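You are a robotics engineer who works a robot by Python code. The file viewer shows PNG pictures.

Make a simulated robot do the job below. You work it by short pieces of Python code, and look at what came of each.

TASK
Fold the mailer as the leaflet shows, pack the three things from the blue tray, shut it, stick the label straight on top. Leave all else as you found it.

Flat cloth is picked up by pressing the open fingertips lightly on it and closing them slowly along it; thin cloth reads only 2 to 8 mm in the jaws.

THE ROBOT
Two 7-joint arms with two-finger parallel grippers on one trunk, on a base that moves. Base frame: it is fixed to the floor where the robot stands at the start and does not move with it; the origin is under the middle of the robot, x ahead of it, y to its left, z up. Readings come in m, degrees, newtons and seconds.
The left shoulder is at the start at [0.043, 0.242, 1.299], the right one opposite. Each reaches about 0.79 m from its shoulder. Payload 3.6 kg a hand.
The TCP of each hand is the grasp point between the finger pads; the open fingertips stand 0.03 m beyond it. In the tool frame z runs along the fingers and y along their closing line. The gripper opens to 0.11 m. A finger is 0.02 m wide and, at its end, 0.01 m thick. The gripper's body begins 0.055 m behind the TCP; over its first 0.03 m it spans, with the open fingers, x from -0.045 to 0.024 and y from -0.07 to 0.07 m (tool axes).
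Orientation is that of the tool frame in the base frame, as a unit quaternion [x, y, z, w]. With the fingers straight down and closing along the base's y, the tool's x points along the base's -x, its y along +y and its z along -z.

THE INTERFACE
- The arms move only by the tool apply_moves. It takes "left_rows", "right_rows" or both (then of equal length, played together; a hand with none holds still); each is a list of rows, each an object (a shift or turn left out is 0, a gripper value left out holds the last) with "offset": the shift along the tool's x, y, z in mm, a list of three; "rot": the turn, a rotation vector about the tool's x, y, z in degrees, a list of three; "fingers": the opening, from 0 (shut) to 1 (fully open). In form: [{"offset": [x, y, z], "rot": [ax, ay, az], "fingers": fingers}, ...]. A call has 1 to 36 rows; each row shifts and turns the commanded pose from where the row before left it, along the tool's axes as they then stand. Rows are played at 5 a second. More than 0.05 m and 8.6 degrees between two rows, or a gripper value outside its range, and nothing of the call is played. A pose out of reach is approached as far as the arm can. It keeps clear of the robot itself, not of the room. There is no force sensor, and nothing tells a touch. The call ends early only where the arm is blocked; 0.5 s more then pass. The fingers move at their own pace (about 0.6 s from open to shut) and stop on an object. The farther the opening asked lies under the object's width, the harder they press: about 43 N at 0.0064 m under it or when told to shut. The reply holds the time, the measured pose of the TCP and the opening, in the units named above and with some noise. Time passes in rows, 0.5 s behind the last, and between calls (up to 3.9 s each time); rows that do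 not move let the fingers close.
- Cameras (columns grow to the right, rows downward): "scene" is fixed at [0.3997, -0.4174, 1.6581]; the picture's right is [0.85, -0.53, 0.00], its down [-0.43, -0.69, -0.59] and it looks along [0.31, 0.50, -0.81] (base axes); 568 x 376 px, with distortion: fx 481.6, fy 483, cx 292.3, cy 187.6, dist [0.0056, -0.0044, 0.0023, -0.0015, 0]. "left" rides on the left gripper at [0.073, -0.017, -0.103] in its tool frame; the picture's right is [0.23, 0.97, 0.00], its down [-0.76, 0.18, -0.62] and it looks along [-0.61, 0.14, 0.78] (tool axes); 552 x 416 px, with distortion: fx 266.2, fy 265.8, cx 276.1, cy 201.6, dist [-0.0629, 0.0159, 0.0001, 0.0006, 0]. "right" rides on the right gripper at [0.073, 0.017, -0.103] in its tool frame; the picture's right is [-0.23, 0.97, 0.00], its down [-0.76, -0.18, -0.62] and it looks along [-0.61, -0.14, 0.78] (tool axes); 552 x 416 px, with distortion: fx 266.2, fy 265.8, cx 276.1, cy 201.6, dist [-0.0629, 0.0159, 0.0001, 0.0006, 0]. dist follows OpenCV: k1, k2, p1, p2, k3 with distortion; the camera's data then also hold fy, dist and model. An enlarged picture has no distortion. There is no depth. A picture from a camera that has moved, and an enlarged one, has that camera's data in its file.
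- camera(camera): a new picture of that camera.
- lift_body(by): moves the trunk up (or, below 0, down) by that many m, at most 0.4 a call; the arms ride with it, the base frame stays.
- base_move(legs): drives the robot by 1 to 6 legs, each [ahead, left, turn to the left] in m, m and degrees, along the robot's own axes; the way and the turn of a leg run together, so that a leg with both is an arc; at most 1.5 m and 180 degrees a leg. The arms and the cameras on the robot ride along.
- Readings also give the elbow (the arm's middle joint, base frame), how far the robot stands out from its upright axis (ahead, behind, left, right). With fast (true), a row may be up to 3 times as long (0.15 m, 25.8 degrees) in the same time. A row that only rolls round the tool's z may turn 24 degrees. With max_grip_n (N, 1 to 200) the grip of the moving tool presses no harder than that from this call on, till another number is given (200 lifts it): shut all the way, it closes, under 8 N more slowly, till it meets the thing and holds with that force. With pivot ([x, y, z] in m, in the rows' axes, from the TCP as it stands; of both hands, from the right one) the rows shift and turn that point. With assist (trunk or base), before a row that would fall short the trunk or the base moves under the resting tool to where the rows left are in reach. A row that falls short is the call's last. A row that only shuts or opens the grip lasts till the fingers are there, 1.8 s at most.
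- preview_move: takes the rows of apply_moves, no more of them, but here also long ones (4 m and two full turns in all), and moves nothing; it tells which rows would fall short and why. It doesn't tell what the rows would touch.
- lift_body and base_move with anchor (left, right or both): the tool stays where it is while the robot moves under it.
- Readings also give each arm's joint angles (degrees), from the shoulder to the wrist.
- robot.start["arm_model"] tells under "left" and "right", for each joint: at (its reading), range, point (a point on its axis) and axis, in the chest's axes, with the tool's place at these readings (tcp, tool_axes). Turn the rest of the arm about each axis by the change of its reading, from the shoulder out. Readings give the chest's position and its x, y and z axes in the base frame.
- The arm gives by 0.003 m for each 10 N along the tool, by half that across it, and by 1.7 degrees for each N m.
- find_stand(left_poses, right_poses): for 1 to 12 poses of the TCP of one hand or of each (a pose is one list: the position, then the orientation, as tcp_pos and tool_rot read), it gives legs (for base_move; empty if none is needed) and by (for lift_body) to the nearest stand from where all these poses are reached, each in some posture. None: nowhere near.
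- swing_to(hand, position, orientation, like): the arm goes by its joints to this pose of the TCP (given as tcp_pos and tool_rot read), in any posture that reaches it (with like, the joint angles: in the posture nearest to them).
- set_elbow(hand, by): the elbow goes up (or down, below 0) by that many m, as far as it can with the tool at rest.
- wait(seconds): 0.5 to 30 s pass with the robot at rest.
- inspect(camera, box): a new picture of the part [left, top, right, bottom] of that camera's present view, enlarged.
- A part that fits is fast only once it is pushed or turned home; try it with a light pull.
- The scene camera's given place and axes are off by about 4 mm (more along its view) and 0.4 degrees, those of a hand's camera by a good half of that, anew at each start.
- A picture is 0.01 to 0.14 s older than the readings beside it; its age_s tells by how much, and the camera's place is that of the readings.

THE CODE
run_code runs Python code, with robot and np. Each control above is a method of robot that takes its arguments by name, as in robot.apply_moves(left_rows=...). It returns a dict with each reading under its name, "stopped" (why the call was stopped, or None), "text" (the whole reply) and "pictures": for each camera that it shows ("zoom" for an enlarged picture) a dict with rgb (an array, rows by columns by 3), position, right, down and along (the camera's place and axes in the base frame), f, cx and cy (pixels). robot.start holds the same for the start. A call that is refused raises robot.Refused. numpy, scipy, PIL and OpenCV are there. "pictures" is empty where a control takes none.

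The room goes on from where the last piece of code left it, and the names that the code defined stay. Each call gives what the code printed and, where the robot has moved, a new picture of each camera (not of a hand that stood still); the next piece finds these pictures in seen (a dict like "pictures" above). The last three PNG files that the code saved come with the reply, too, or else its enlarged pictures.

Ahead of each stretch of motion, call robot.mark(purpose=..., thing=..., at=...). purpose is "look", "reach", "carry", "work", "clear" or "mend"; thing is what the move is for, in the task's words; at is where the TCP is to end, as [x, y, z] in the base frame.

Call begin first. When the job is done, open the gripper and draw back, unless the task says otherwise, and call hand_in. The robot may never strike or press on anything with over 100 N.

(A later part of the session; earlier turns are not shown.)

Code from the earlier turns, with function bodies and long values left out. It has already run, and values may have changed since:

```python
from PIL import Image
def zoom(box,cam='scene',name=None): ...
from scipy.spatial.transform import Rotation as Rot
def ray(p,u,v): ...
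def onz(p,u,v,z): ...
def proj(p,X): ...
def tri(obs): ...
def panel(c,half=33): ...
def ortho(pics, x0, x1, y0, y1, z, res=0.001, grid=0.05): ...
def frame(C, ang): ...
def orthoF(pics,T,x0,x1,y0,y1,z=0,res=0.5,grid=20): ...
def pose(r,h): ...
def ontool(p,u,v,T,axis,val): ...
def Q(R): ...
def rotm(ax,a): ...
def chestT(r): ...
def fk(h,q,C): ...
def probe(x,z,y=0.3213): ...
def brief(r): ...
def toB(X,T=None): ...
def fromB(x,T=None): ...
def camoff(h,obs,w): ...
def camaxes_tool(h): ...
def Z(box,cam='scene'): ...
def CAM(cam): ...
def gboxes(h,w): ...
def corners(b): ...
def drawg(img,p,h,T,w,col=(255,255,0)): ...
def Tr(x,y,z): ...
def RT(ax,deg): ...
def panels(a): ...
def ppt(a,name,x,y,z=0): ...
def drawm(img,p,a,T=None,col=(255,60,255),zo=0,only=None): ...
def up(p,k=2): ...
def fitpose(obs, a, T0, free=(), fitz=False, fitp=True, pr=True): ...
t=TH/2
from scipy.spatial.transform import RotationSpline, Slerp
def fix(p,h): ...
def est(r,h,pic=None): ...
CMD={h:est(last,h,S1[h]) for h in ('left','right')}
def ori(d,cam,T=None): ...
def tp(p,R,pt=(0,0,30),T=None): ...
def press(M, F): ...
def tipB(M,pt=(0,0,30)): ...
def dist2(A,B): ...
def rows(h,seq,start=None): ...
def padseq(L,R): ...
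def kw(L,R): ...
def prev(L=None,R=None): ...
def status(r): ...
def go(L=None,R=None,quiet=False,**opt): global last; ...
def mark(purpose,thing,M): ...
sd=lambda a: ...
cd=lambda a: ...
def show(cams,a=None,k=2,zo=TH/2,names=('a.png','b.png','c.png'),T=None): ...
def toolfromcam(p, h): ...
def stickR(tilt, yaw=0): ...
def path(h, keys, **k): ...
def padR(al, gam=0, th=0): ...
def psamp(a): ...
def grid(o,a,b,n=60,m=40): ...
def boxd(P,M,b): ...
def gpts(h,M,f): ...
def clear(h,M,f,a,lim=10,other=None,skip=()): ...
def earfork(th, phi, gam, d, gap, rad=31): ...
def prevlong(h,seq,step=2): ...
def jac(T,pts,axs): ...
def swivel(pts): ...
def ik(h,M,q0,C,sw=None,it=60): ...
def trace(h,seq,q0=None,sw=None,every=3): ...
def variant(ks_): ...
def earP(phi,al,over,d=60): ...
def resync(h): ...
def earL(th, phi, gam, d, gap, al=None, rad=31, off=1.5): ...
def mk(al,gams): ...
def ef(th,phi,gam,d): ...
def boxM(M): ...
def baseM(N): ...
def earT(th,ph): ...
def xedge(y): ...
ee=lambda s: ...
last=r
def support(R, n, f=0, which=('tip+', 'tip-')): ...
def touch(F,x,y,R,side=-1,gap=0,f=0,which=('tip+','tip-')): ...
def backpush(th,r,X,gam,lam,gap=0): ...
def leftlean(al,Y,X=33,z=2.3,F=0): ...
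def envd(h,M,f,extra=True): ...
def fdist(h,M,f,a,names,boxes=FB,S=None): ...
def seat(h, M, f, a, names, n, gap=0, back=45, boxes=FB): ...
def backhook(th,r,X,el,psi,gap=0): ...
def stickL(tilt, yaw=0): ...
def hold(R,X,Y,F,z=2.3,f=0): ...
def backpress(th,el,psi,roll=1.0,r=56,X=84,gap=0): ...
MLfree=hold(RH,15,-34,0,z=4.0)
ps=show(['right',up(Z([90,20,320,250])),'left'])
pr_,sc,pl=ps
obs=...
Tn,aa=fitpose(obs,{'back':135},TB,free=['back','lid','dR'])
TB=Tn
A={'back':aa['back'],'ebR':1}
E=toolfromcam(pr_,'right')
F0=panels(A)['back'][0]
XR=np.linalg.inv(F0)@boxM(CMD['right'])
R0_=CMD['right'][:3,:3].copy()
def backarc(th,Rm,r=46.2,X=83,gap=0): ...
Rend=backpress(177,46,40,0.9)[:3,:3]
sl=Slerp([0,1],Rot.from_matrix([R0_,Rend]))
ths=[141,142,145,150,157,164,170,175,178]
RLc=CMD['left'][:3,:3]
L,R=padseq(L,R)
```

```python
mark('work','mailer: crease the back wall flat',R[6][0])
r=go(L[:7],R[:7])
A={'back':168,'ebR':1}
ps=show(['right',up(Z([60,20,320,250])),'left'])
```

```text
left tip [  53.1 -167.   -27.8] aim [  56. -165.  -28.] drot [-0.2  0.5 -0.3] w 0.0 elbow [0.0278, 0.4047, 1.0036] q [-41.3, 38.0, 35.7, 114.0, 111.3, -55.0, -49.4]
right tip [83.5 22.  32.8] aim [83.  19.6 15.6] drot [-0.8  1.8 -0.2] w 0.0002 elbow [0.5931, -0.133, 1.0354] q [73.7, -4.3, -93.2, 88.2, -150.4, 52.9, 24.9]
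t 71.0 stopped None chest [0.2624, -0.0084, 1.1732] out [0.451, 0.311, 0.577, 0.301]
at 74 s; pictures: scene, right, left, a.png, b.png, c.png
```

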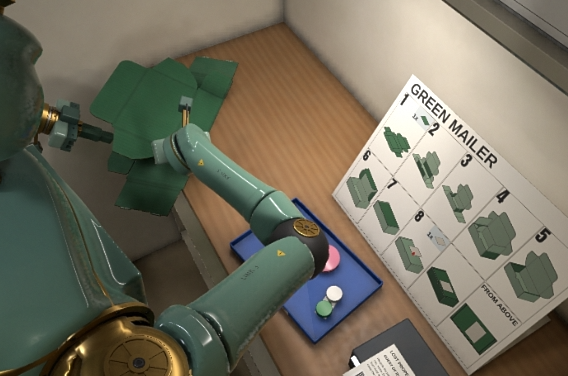

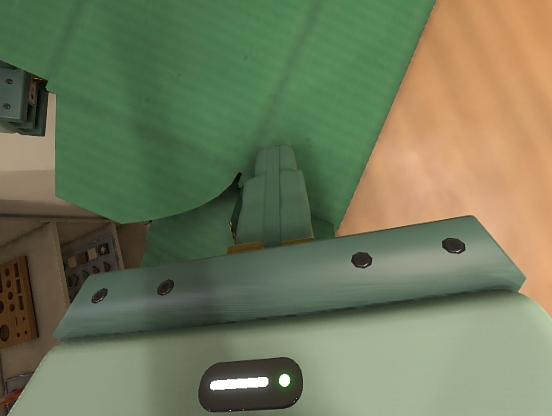

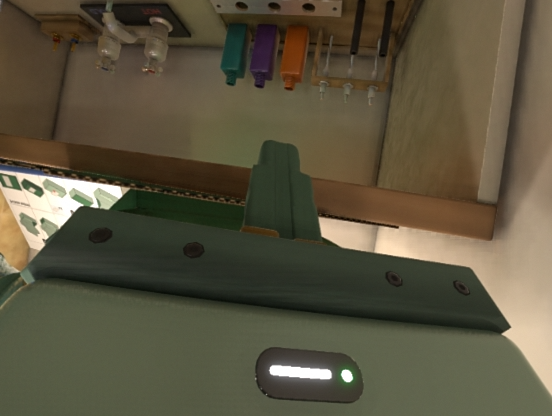

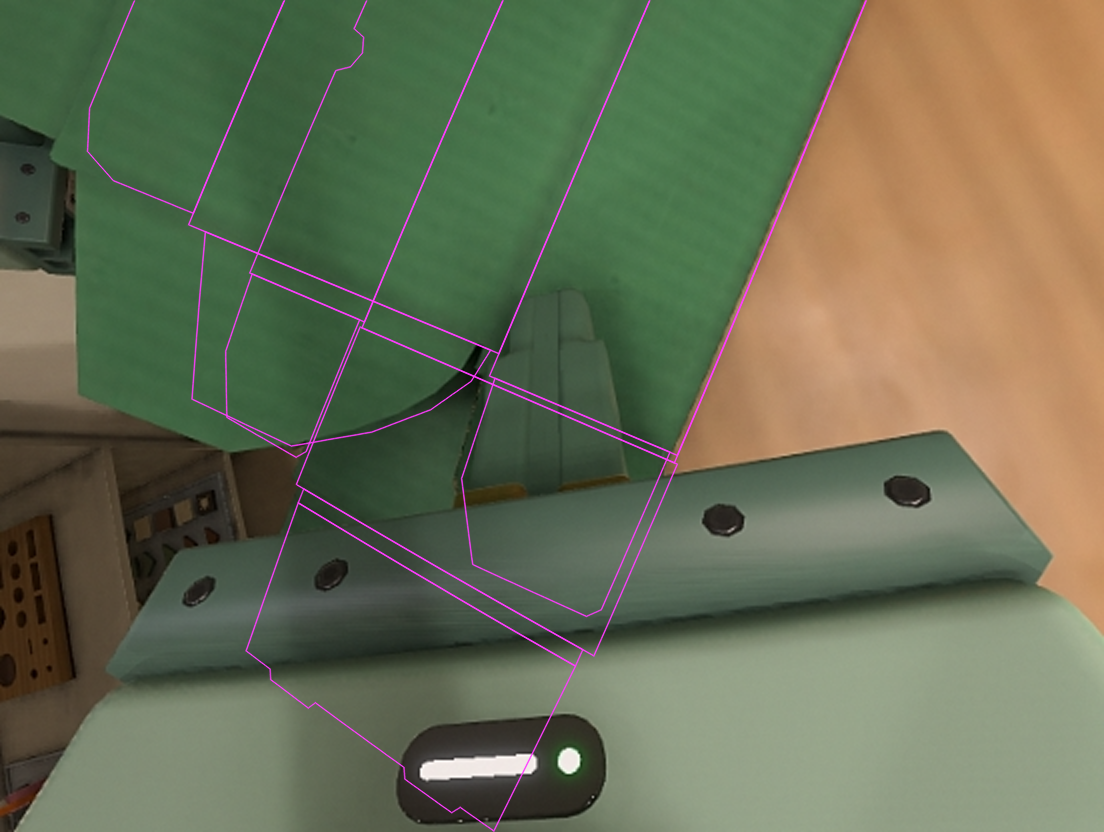

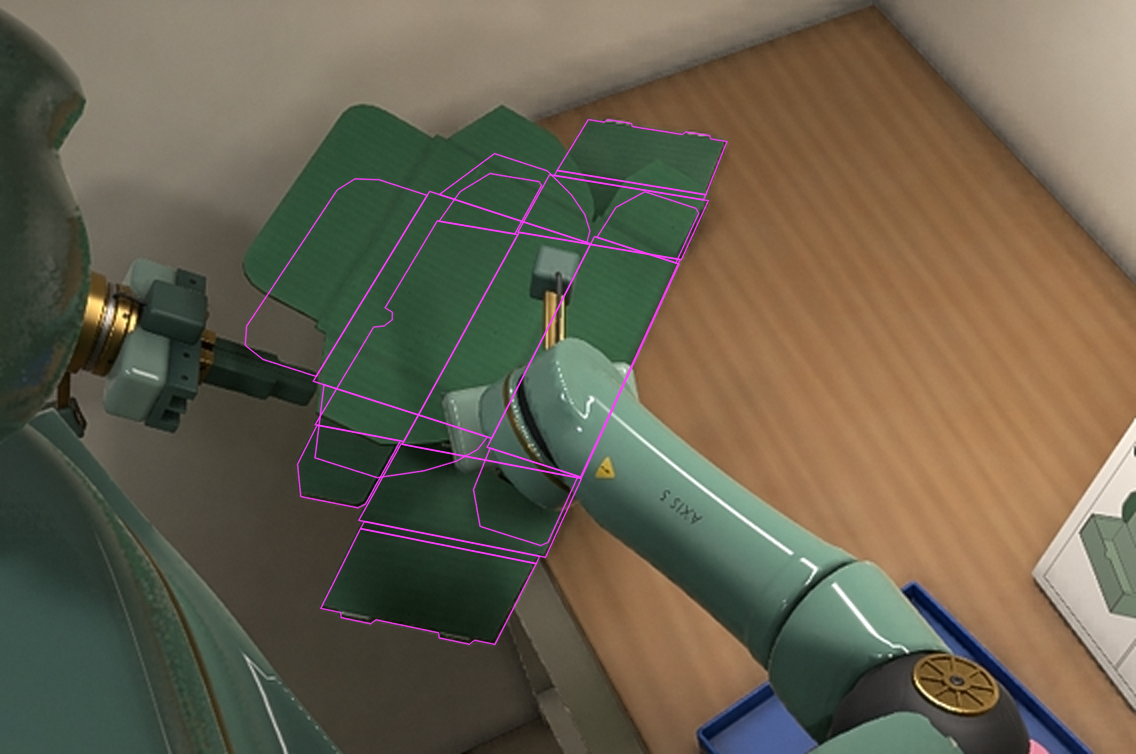

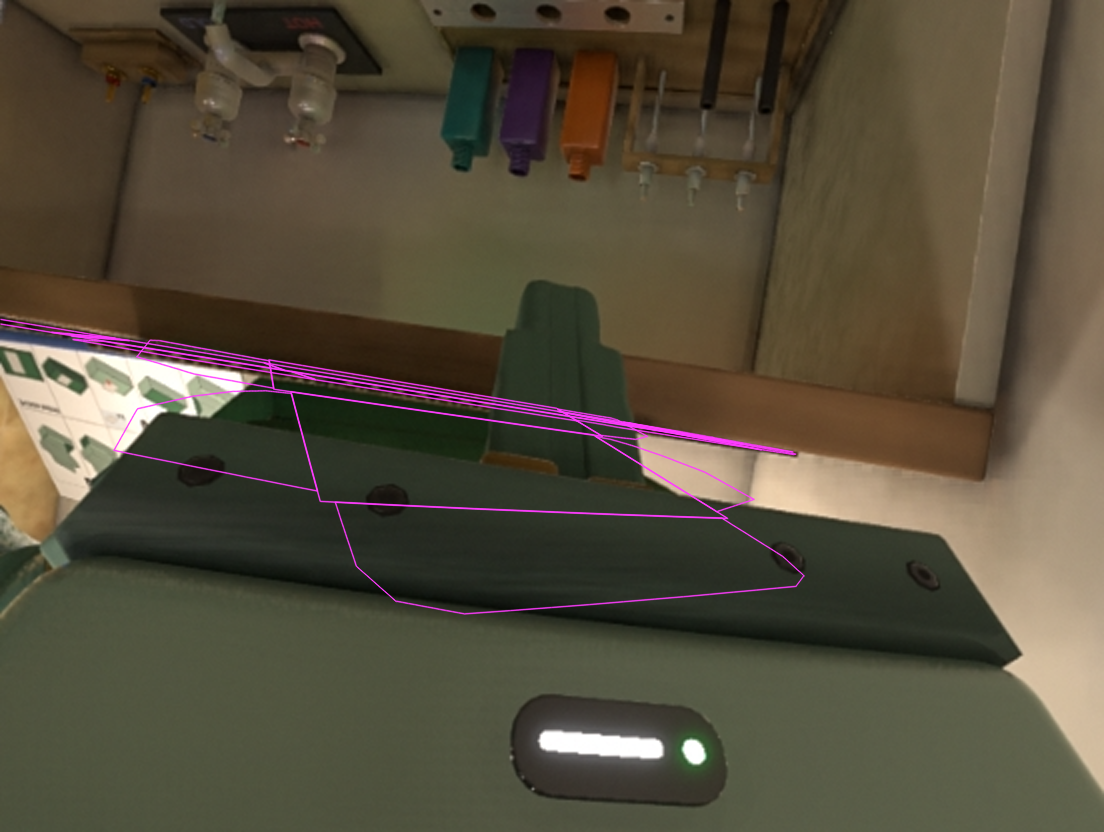

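```python
E=est(last,'right')
M143=E.copy();M143[:3,3]+=np.array([0,0,0.0005])
RLc=CMD['left'][:3,:3]
MLs=seat('left',tp([45,-112,-26],RLc),0,{},['front'],[0,0.5,0.866],gap=2.0,back=30);print(tipB(MLs),MLs[:3,3])
r=go(path('left',[(MLs,0,3)]),path('right',[(M143,0,3)]))
A={'back':142,'ebR':1}
ps=show(['left',up(Z([60,20,320,250]))])
```

```text
[  45.     -115.8658  -32.6955] [0.465  0.4432 0.8161]
left tip [  46.  -116.2  -32.3] aim [  45.  -115.9  -32.7] drot [-0.2  0.4 -0.3] w 0.0 elbow [0.0531, 0.416, 0.9921] q [-35.8, 40.6, 27.1, 117.5, 98.8, -49.3, -39.1]
right tip [84.2 20.9 34.4] aim [83.5 22.  33.3] drot [0.1 0.2 0. ] w 0.0002 elbow [0.5934, -0.1344, 1.0331] q [73.8, -4.0, -93.1, 89.3, -151.3, 53.5, 25.4]
t 75.7 stopped None chest [0.2615, -0.005, 1.1722] out [0.449, 0.311, 0.539, 0.299]
at 76 s; pictures: scene, right, left, a.png, b.png
```

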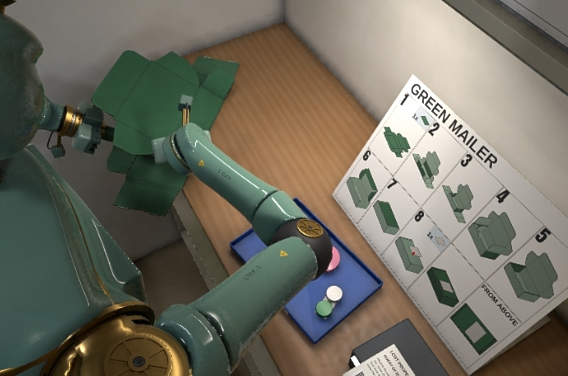

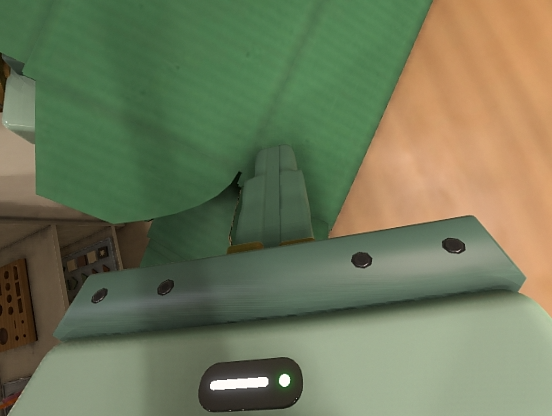

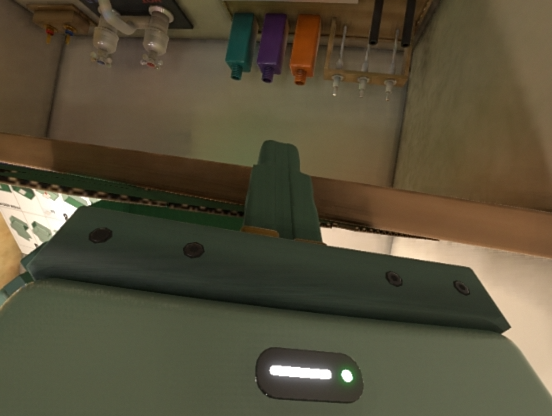

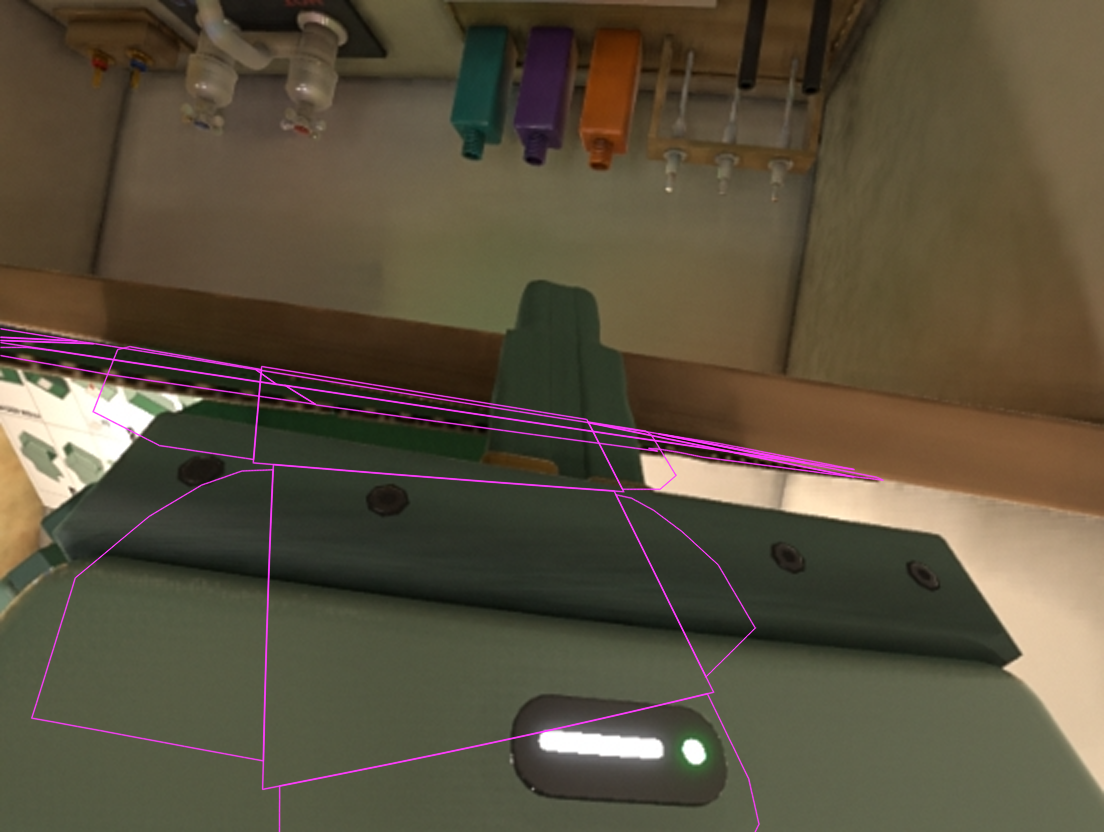

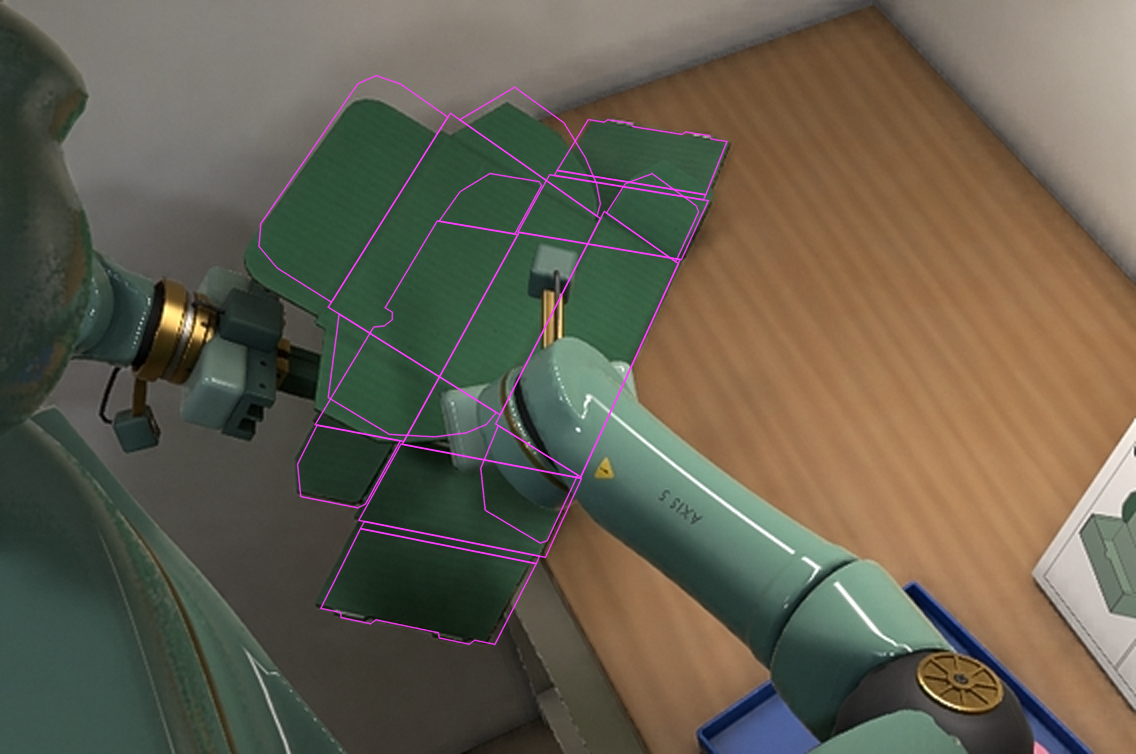

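```python
ks=[(backarc(132,R0_,r=48),0,3),(backhook(110,50,84,35,44),0,3),(backhook(90,51,86,32,49),0,2),(backhook(72,53,92,31,52),0,2),(backhook(58,56,100,28,53),0,2)]
Me=ks[-1][0].copy();Me[:3,3]+=-Me[:3,2]*0.035+TB[:3,:3]@np.array([0.015,0.012,0])
R=path('right',ks+[(Me,0,2)])
print([clear('right',M,0,{'back':56,'ebR':1},lim=5) for M,f in R[-3:]],envd('right',Me,0))
prev(None,R)
```

```text
[{'tip+|back': 3.7, 'tip+|lid': 4.4, 'tip-|back': -1.1, 'tip-|lid': 4.3, 'tip-|ebR': -1.2, 'tip-|dR': 3.6, 'fin-|dR': 4.5}, {}, {}] {'leaflet': 125, 'tray': 53, 'lwall': 435, 'items': 64}
right_rows 14 max step 32.4 12.5
every row is in reach
at 76 s; pictures: scene
```

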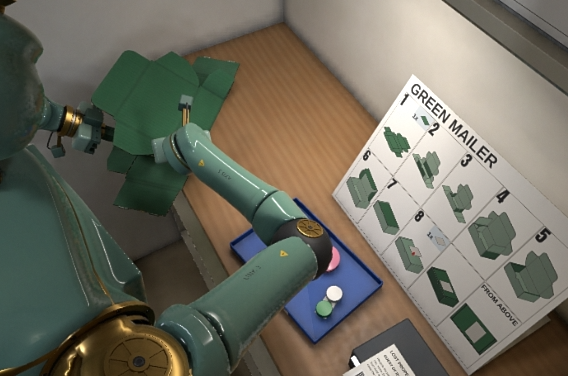

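```python
ks=[(backarc(138,R0_,r=48),0,1),(backhook(110,50,84,35,44),0,5),(backhook(90,51,86,32,49),0,2),(backhook(72,53,92,31,52),0,2),(backhook(58,56,100,28,53),0,2)]
R=path('right',ks+[(Me,0,2)])
print(max(np.linalg.norm(x['rot']) for x in rows('right',R)),[round(float(np.linalg.norm(x['rot'])),1) for x in rows('right',R)])
_path1=path
def path(h,keys,**k):
    # never exceed the row limits: stretch a leg that asks for too few rows
    A_=k.get('start',None);A_=CMD[h] if A_ is None else A_;kk=[]
    for key in keys:
        if isinstance(key,tuple) and len(key)>2:
            dd,da=dist2(A_,key[0]);key=(key[0],key[1],max(key[2],int(np.ceil(da/8.4)),int(np.ceil(dd/36))))
        kk.append(key);A_=key[0] if isinstance(key,tuple) else key
    return _path1(h,kk,**k)
R=path('right',ks+[(Me,0,2)])
mark('clear','mailer: let the back wall spring back',Me)
r=go(None,R)
A={'back':58,'ebR':1}
ps=show(['right',up(Z([90,20,320,250])),'left'])
```

```text
24.781394935139605 [24.8, 7.5, 7.5, 7.5, 7.5, 7.5, 2.9, 2.9, 1.6, 1.6, 1.6, 1.6, 0.0, 0.0]
left tip [  45.3 -115.2  -32.9] aim [  45.  -115.9  -32.7] drot [-0.1  0.3 -0.3] w 0.0 elbow [0.0493, 0.4155, 0.9886] q [-35.9, 40.6, 27.2, 117.7, 98.8, -49.2, -39.0]
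right tip [134.8 141.9  57.5] aim [133.6 142.2  57.7] drot [ 0.4  0.1 -0.3] w 0.0002 elbow [0.6299, -0.2803, 1.0807] q [84.1, 23.4, -104.6, 103.0, -104.8, 13.9, -12.2]
t 79.6 stopped None chest [0.2633, -0.0056, 1.1705] out [0.484, 0.311, 0.539, 0.403]
at 80 s; pictures: scene, right, a.png, b.png, c.png
```

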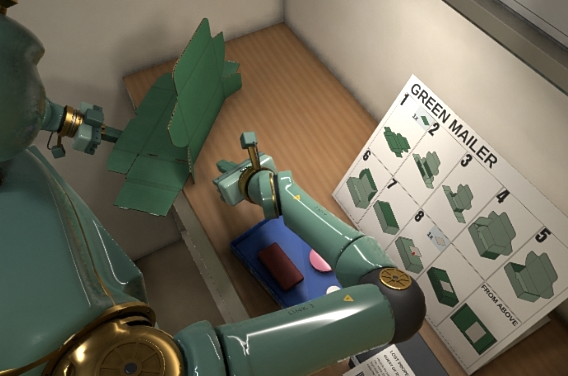

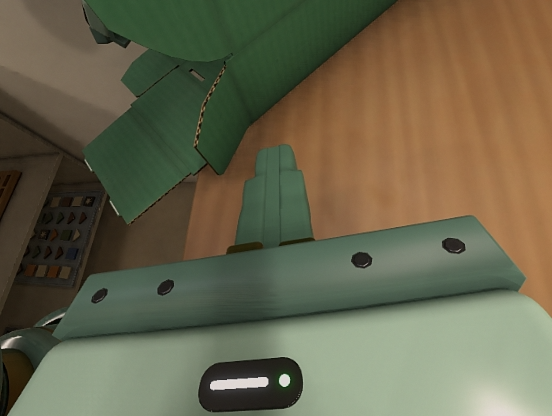

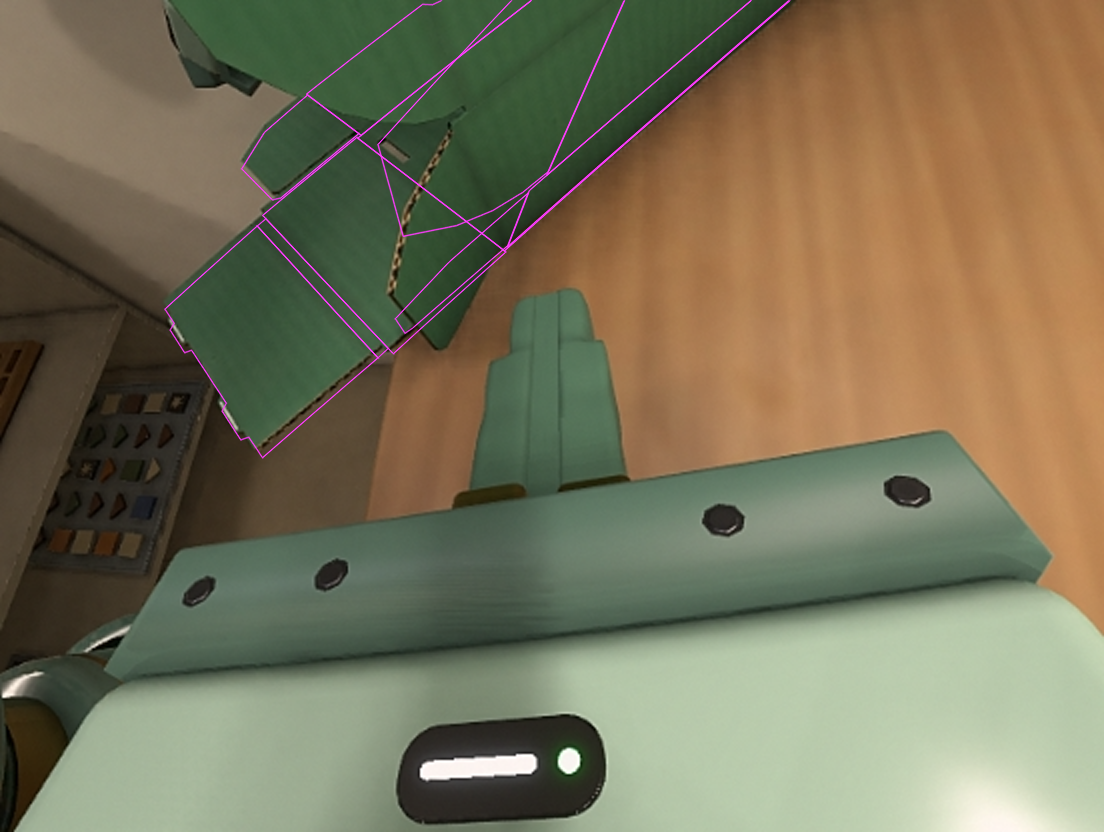

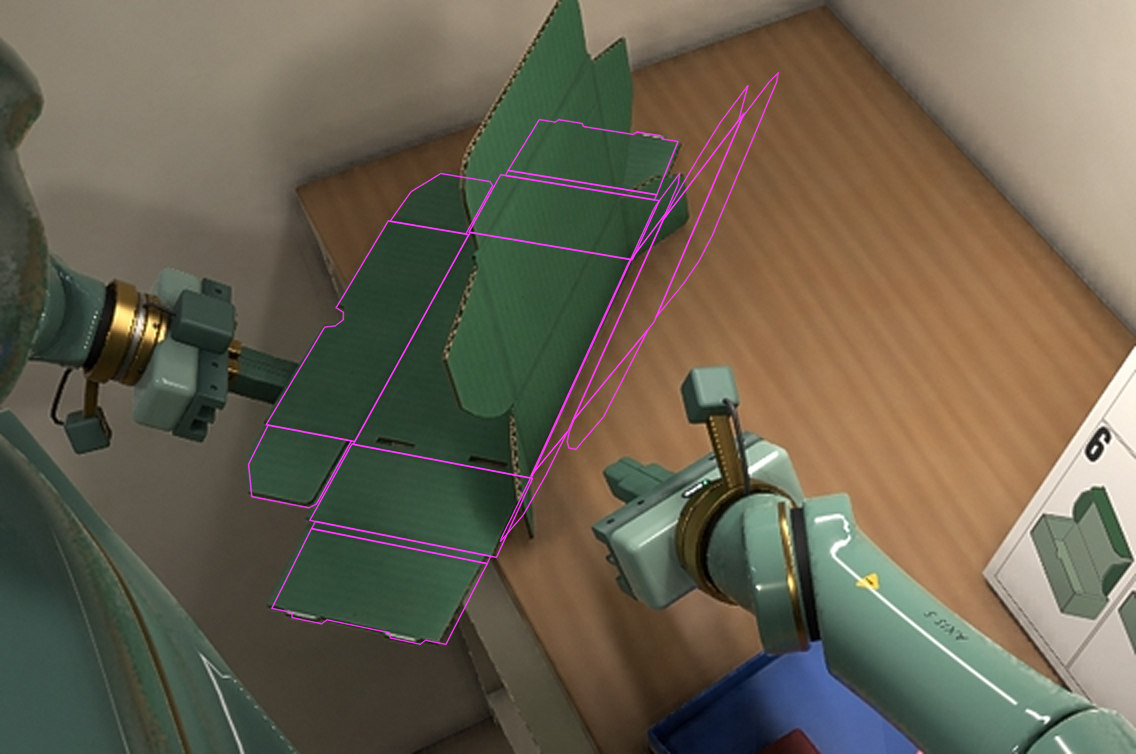

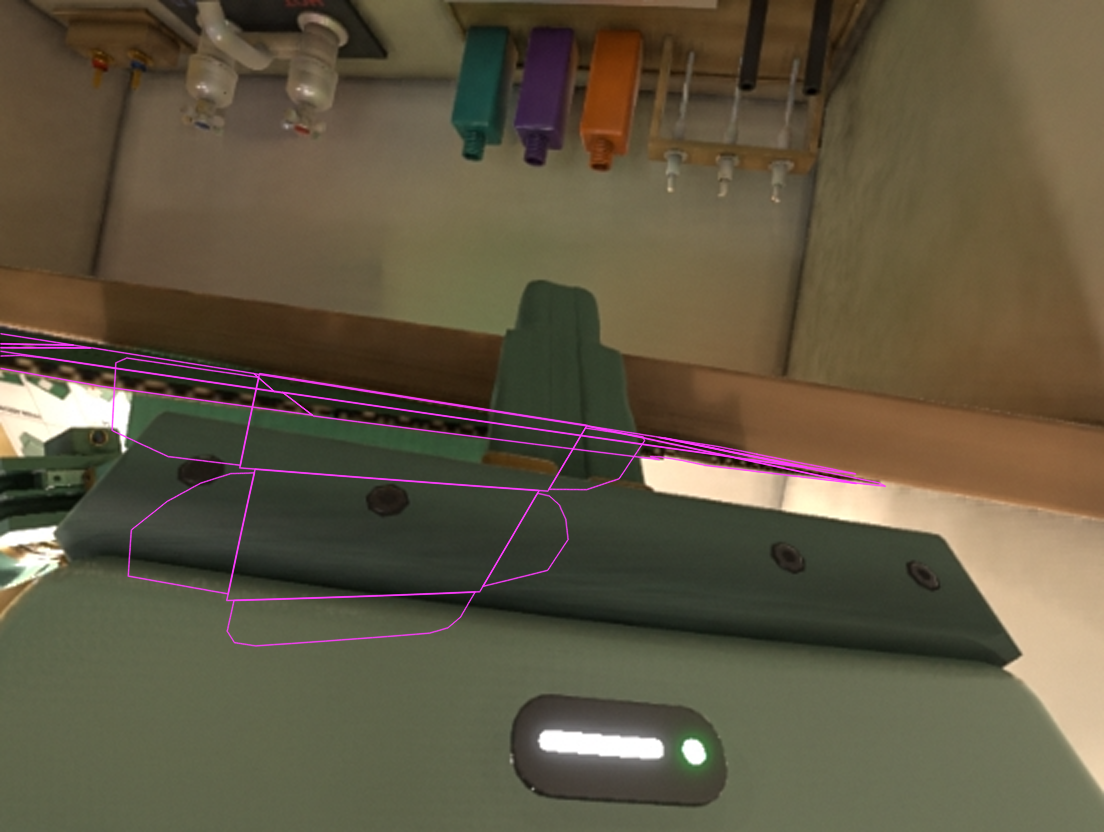

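```python
pr_=ps[0]
za=up(Z([150,10,290,120]));zb=up(Z([100,120,240,225]));zc=up(Z([150,30,330,200],'right'))
Image.fromarray(za['rgb']).save('a.png');Image.fromarray(zb['rgb']).save('b.png');Image.fromarray(zc['rgb']).save('c.png')
```

```text
at 80 s; pictures: a.png, b.png, c.png
```

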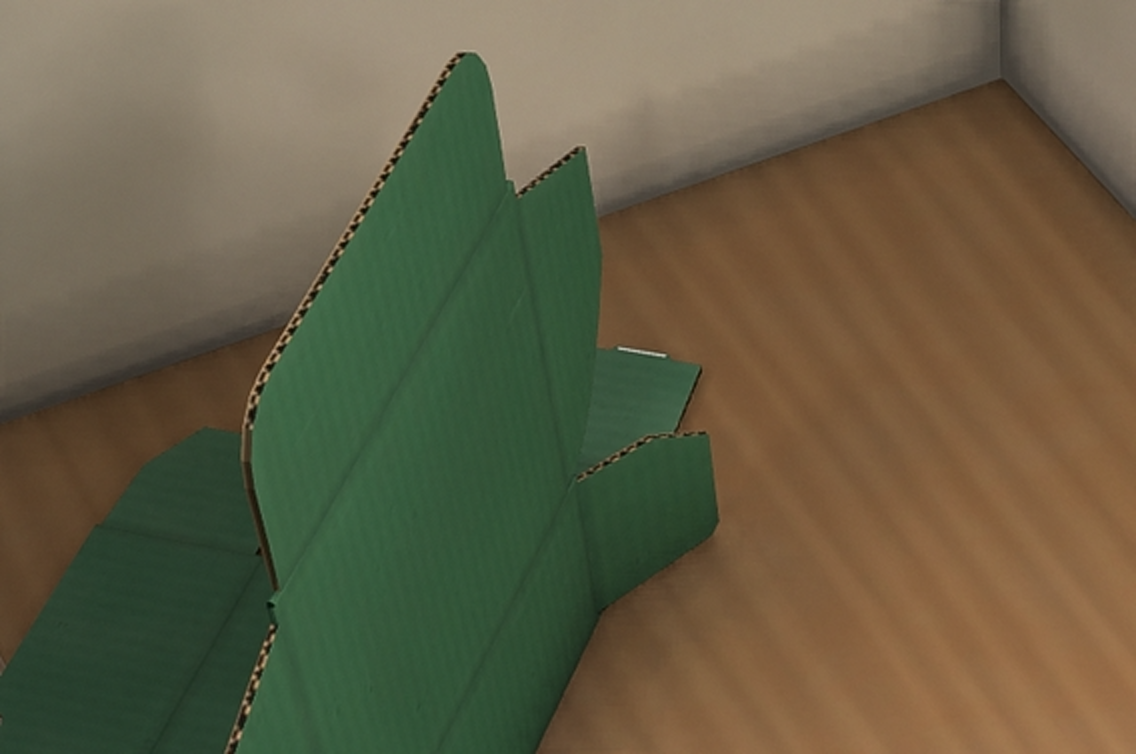

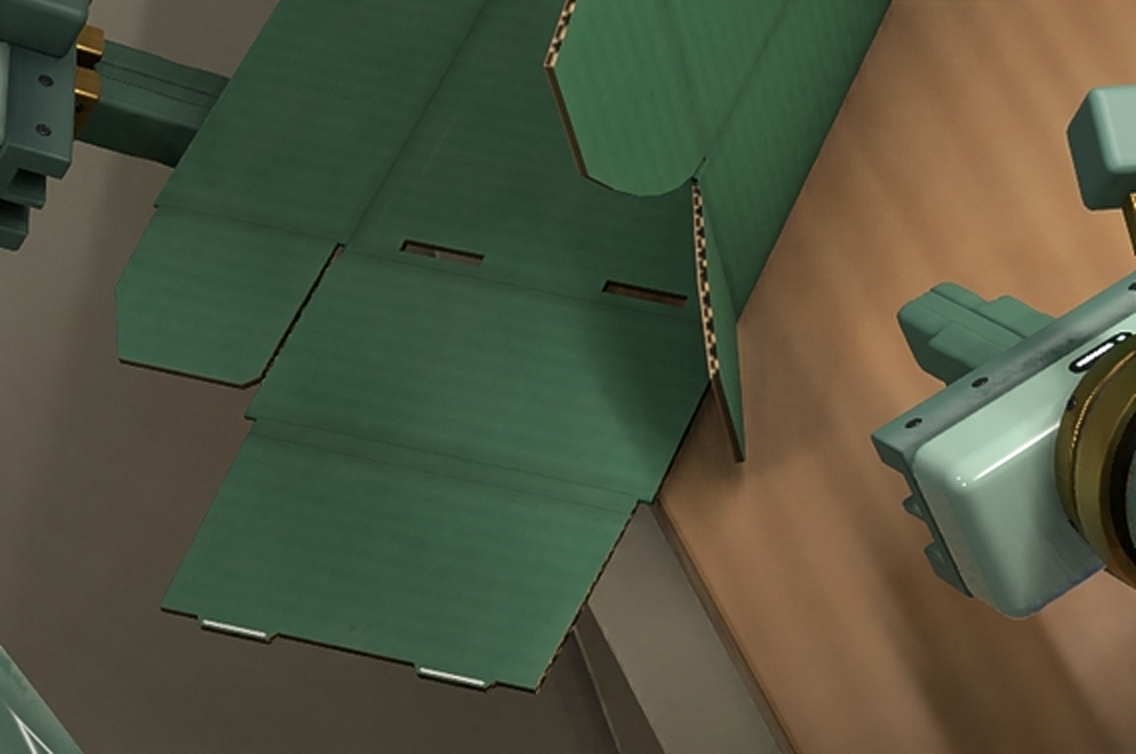

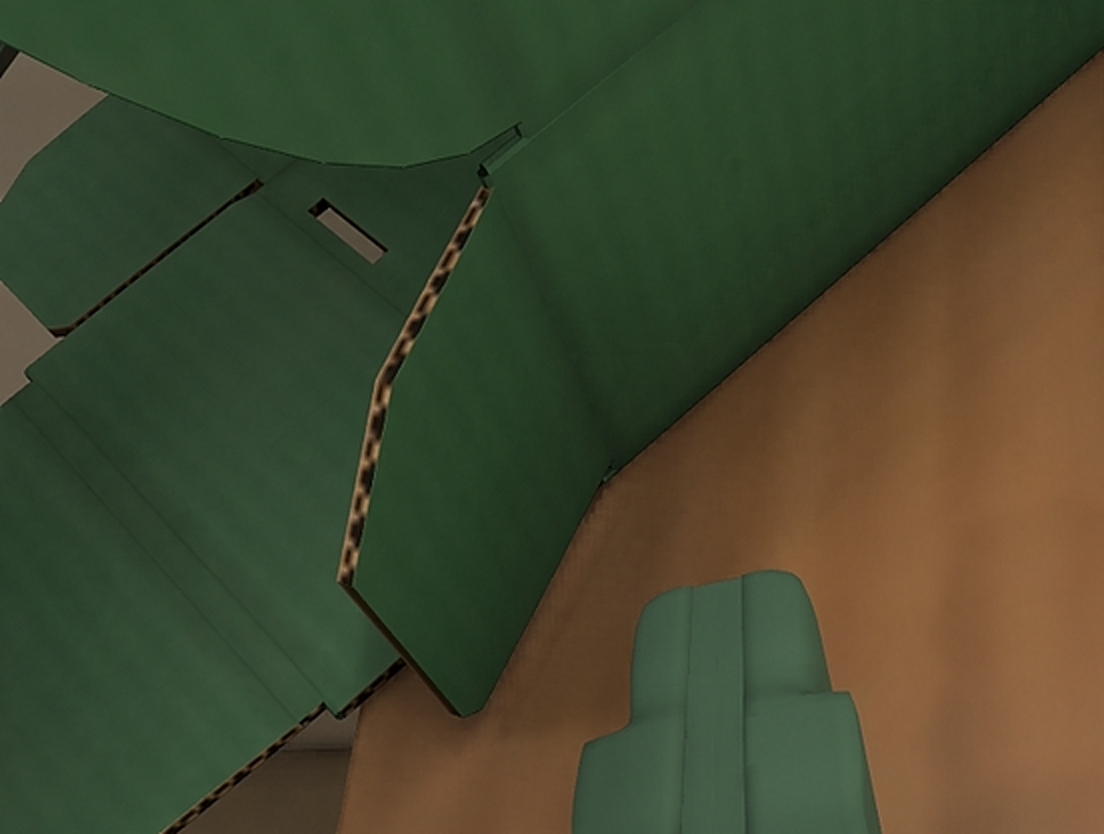

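```python
obs=[(za,699,364,'iL',-64,58.5,t),(za,206,428,'efL',-60,-47,t),(za,582,149,'dL',-57,97,0),(za,600,258,'dL',-57,55,0),(za,510,181,'lid',-97,124.5,0),(za,271,603,'lid',97,124.5,0),(za,707,434,'ebL',-60,47,0),(za,718,522,'ebL',-60,6,0),(za,577,480,'ebL',0,64,0),
(zb,162,605,'iR',64,-58.5,t),(zb,535,687,'iR',64,58.5,t),(zb,120,358,'efR',60,-47,t),(zb,406,241,'base',99,-46.5,t),(zb,688,295,'base',99,46.5,t),(zb,549,66,'dR',57,97,0),(zb,584,176,'dR',57,55,0),(zb,714,380,'ebR',60,47,0),(zb,740,461,'ebR',60,6,0),(zb,696,181,'ebR',0,64,0)]
Ts,aa=fitpose(obs,{'back':105,'ebR':-30,'ebL':-30},TB,free=['back','lid','ebR','ebL','dR','dL'])
obs=[(zc,485,187,'ebR',0,64,0),(zc,383,385,'ebR',35,61.5,0),(zc,345,582,'ebR',60,47,0),(zc,459,714,'ebR',60,6,0),(zc,26,370,'oR',67,-65,t),(zc,338,710,'oR',67,65,t),(zc,324,199,'base',99,-46.5,t),(zc,388,249,'base',99,-20,t)]
Tr_,ar=fitpose(obs,aa,TB,free=['back','ebR'])
```

```text
d [ 0.12  1.29 -0.8   0.  ] C [0.6009 0.3858 0.8303] ang -45.96 {'back': np.float64(90.2), 'lid': np.float64(0.9), 'ebR': np.float64(-23.6), 'ebL': np.float64(-29.9), 'dR': np.float64(1.6), 'dL': np.float64(-0.5)} res [ 0.7 -0.4 -0.2 -1.   0.4 -1.1  0.1 -2.  -0.1 -0.4  0.1  0.2  0.6 -0.6
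  0.3 -0.6 -0.9 -0.7 -1.1  0.3  0.5  0.7 -0.3  0.7  0.2 -0.8 -0.4 -0.
 -0.2  1.  -0.1  0.3  0.4  0.3 -0.1  1.7  0.2  1.1]
d [-0.84  1.51 -0.89  0.  ] C [0.5999 0.386  0.8303] ang -46.05 {'back': np.float64(89.8), 'ebR': np.float64(-23.4)} res [ 0.7 -1.  -0.  -0.7  0.   0.6 -0.3  0.8 -0.5  0.2 -0.4  0.   0.1 -0.3
  0.3  0. ]
at 80 s; pictures: none, as the robot has not moved
```

```python
import inspect as _i, time
TB=frame([0.6005,0.386,0.8303],-46.0)
A.clear() if isinstance(A,dict) else None
A.update({'back':90,'ebR':-23.5,'ebL':-30,'dR':2})
names=['Z','CAM','show','drawm','fitpose','frame','toB','fromB','boxM','baseM','panels','ppt','psamp','gboxes','clear','envd','fdist','seat','support','touch','xedge','ori','tp','press','hold','stickR','stickL','padR','backhook','tipB','resync','path','rows','kw','padseq','prev','go','mark','status','brief','fk','ik','trace']
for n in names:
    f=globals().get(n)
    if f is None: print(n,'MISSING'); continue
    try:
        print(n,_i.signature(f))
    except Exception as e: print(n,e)
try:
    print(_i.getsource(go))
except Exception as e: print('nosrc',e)
```

```text
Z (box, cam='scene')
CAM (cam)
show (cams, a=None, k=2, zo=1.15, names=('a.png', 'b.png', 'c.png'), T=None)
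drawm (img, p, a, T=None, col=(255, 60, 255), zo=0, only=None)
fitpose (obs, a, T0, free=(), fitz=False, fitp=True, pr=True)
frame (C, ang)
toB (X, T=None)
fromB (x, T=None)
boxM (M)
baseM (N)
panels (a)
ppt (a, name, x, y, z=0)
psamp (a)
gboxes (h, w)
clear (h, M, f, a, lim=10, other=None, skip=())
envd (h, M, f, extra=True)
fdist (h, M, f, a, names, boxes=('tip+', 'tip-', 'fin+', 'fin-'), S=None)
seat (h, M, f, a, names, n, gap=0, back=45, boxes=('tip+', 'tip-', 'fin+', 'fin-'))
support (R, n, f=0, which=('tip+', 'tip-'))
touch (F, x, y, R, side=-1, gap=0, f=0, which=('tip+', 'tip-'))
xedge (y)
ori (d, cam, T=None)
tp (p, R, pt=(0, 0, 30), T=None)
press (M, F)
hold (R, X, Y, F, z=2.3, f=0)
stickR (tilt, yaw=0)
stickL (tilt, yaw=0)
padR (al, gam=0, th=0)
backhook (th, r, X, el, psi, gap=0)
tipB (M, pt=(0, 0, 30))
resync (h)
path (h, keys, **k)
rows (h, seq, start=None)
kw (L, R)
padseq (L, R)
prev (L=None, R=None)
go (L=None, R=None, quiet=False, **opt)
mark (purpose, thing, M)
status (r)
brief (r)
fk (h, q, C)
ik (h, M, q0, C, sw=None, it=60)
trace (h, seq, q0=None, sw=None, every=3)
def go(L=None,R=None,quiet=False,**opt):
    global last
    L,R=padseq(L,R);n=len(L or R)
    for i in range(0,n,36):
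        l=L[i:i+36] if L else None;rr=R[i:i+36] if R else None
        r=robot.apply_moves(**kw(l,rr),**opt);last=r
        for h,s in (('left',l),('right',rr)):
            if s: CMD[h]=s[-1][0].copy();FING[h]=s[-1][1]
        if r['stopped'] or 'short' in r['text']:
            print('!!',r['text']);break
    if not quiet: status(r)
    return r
at 80 s; pictures: none, as the robot has not moved
```

```python
pp=show(['scene','left','right'],A)
print(tipB(CMD['left']),tipB(CMD['right']))
```

```text
[  47.503  -113.9399  -32.6571] [132.331  145.3943  57.7066]
at 80 s; pictures: a.png, b.png, c.png
```

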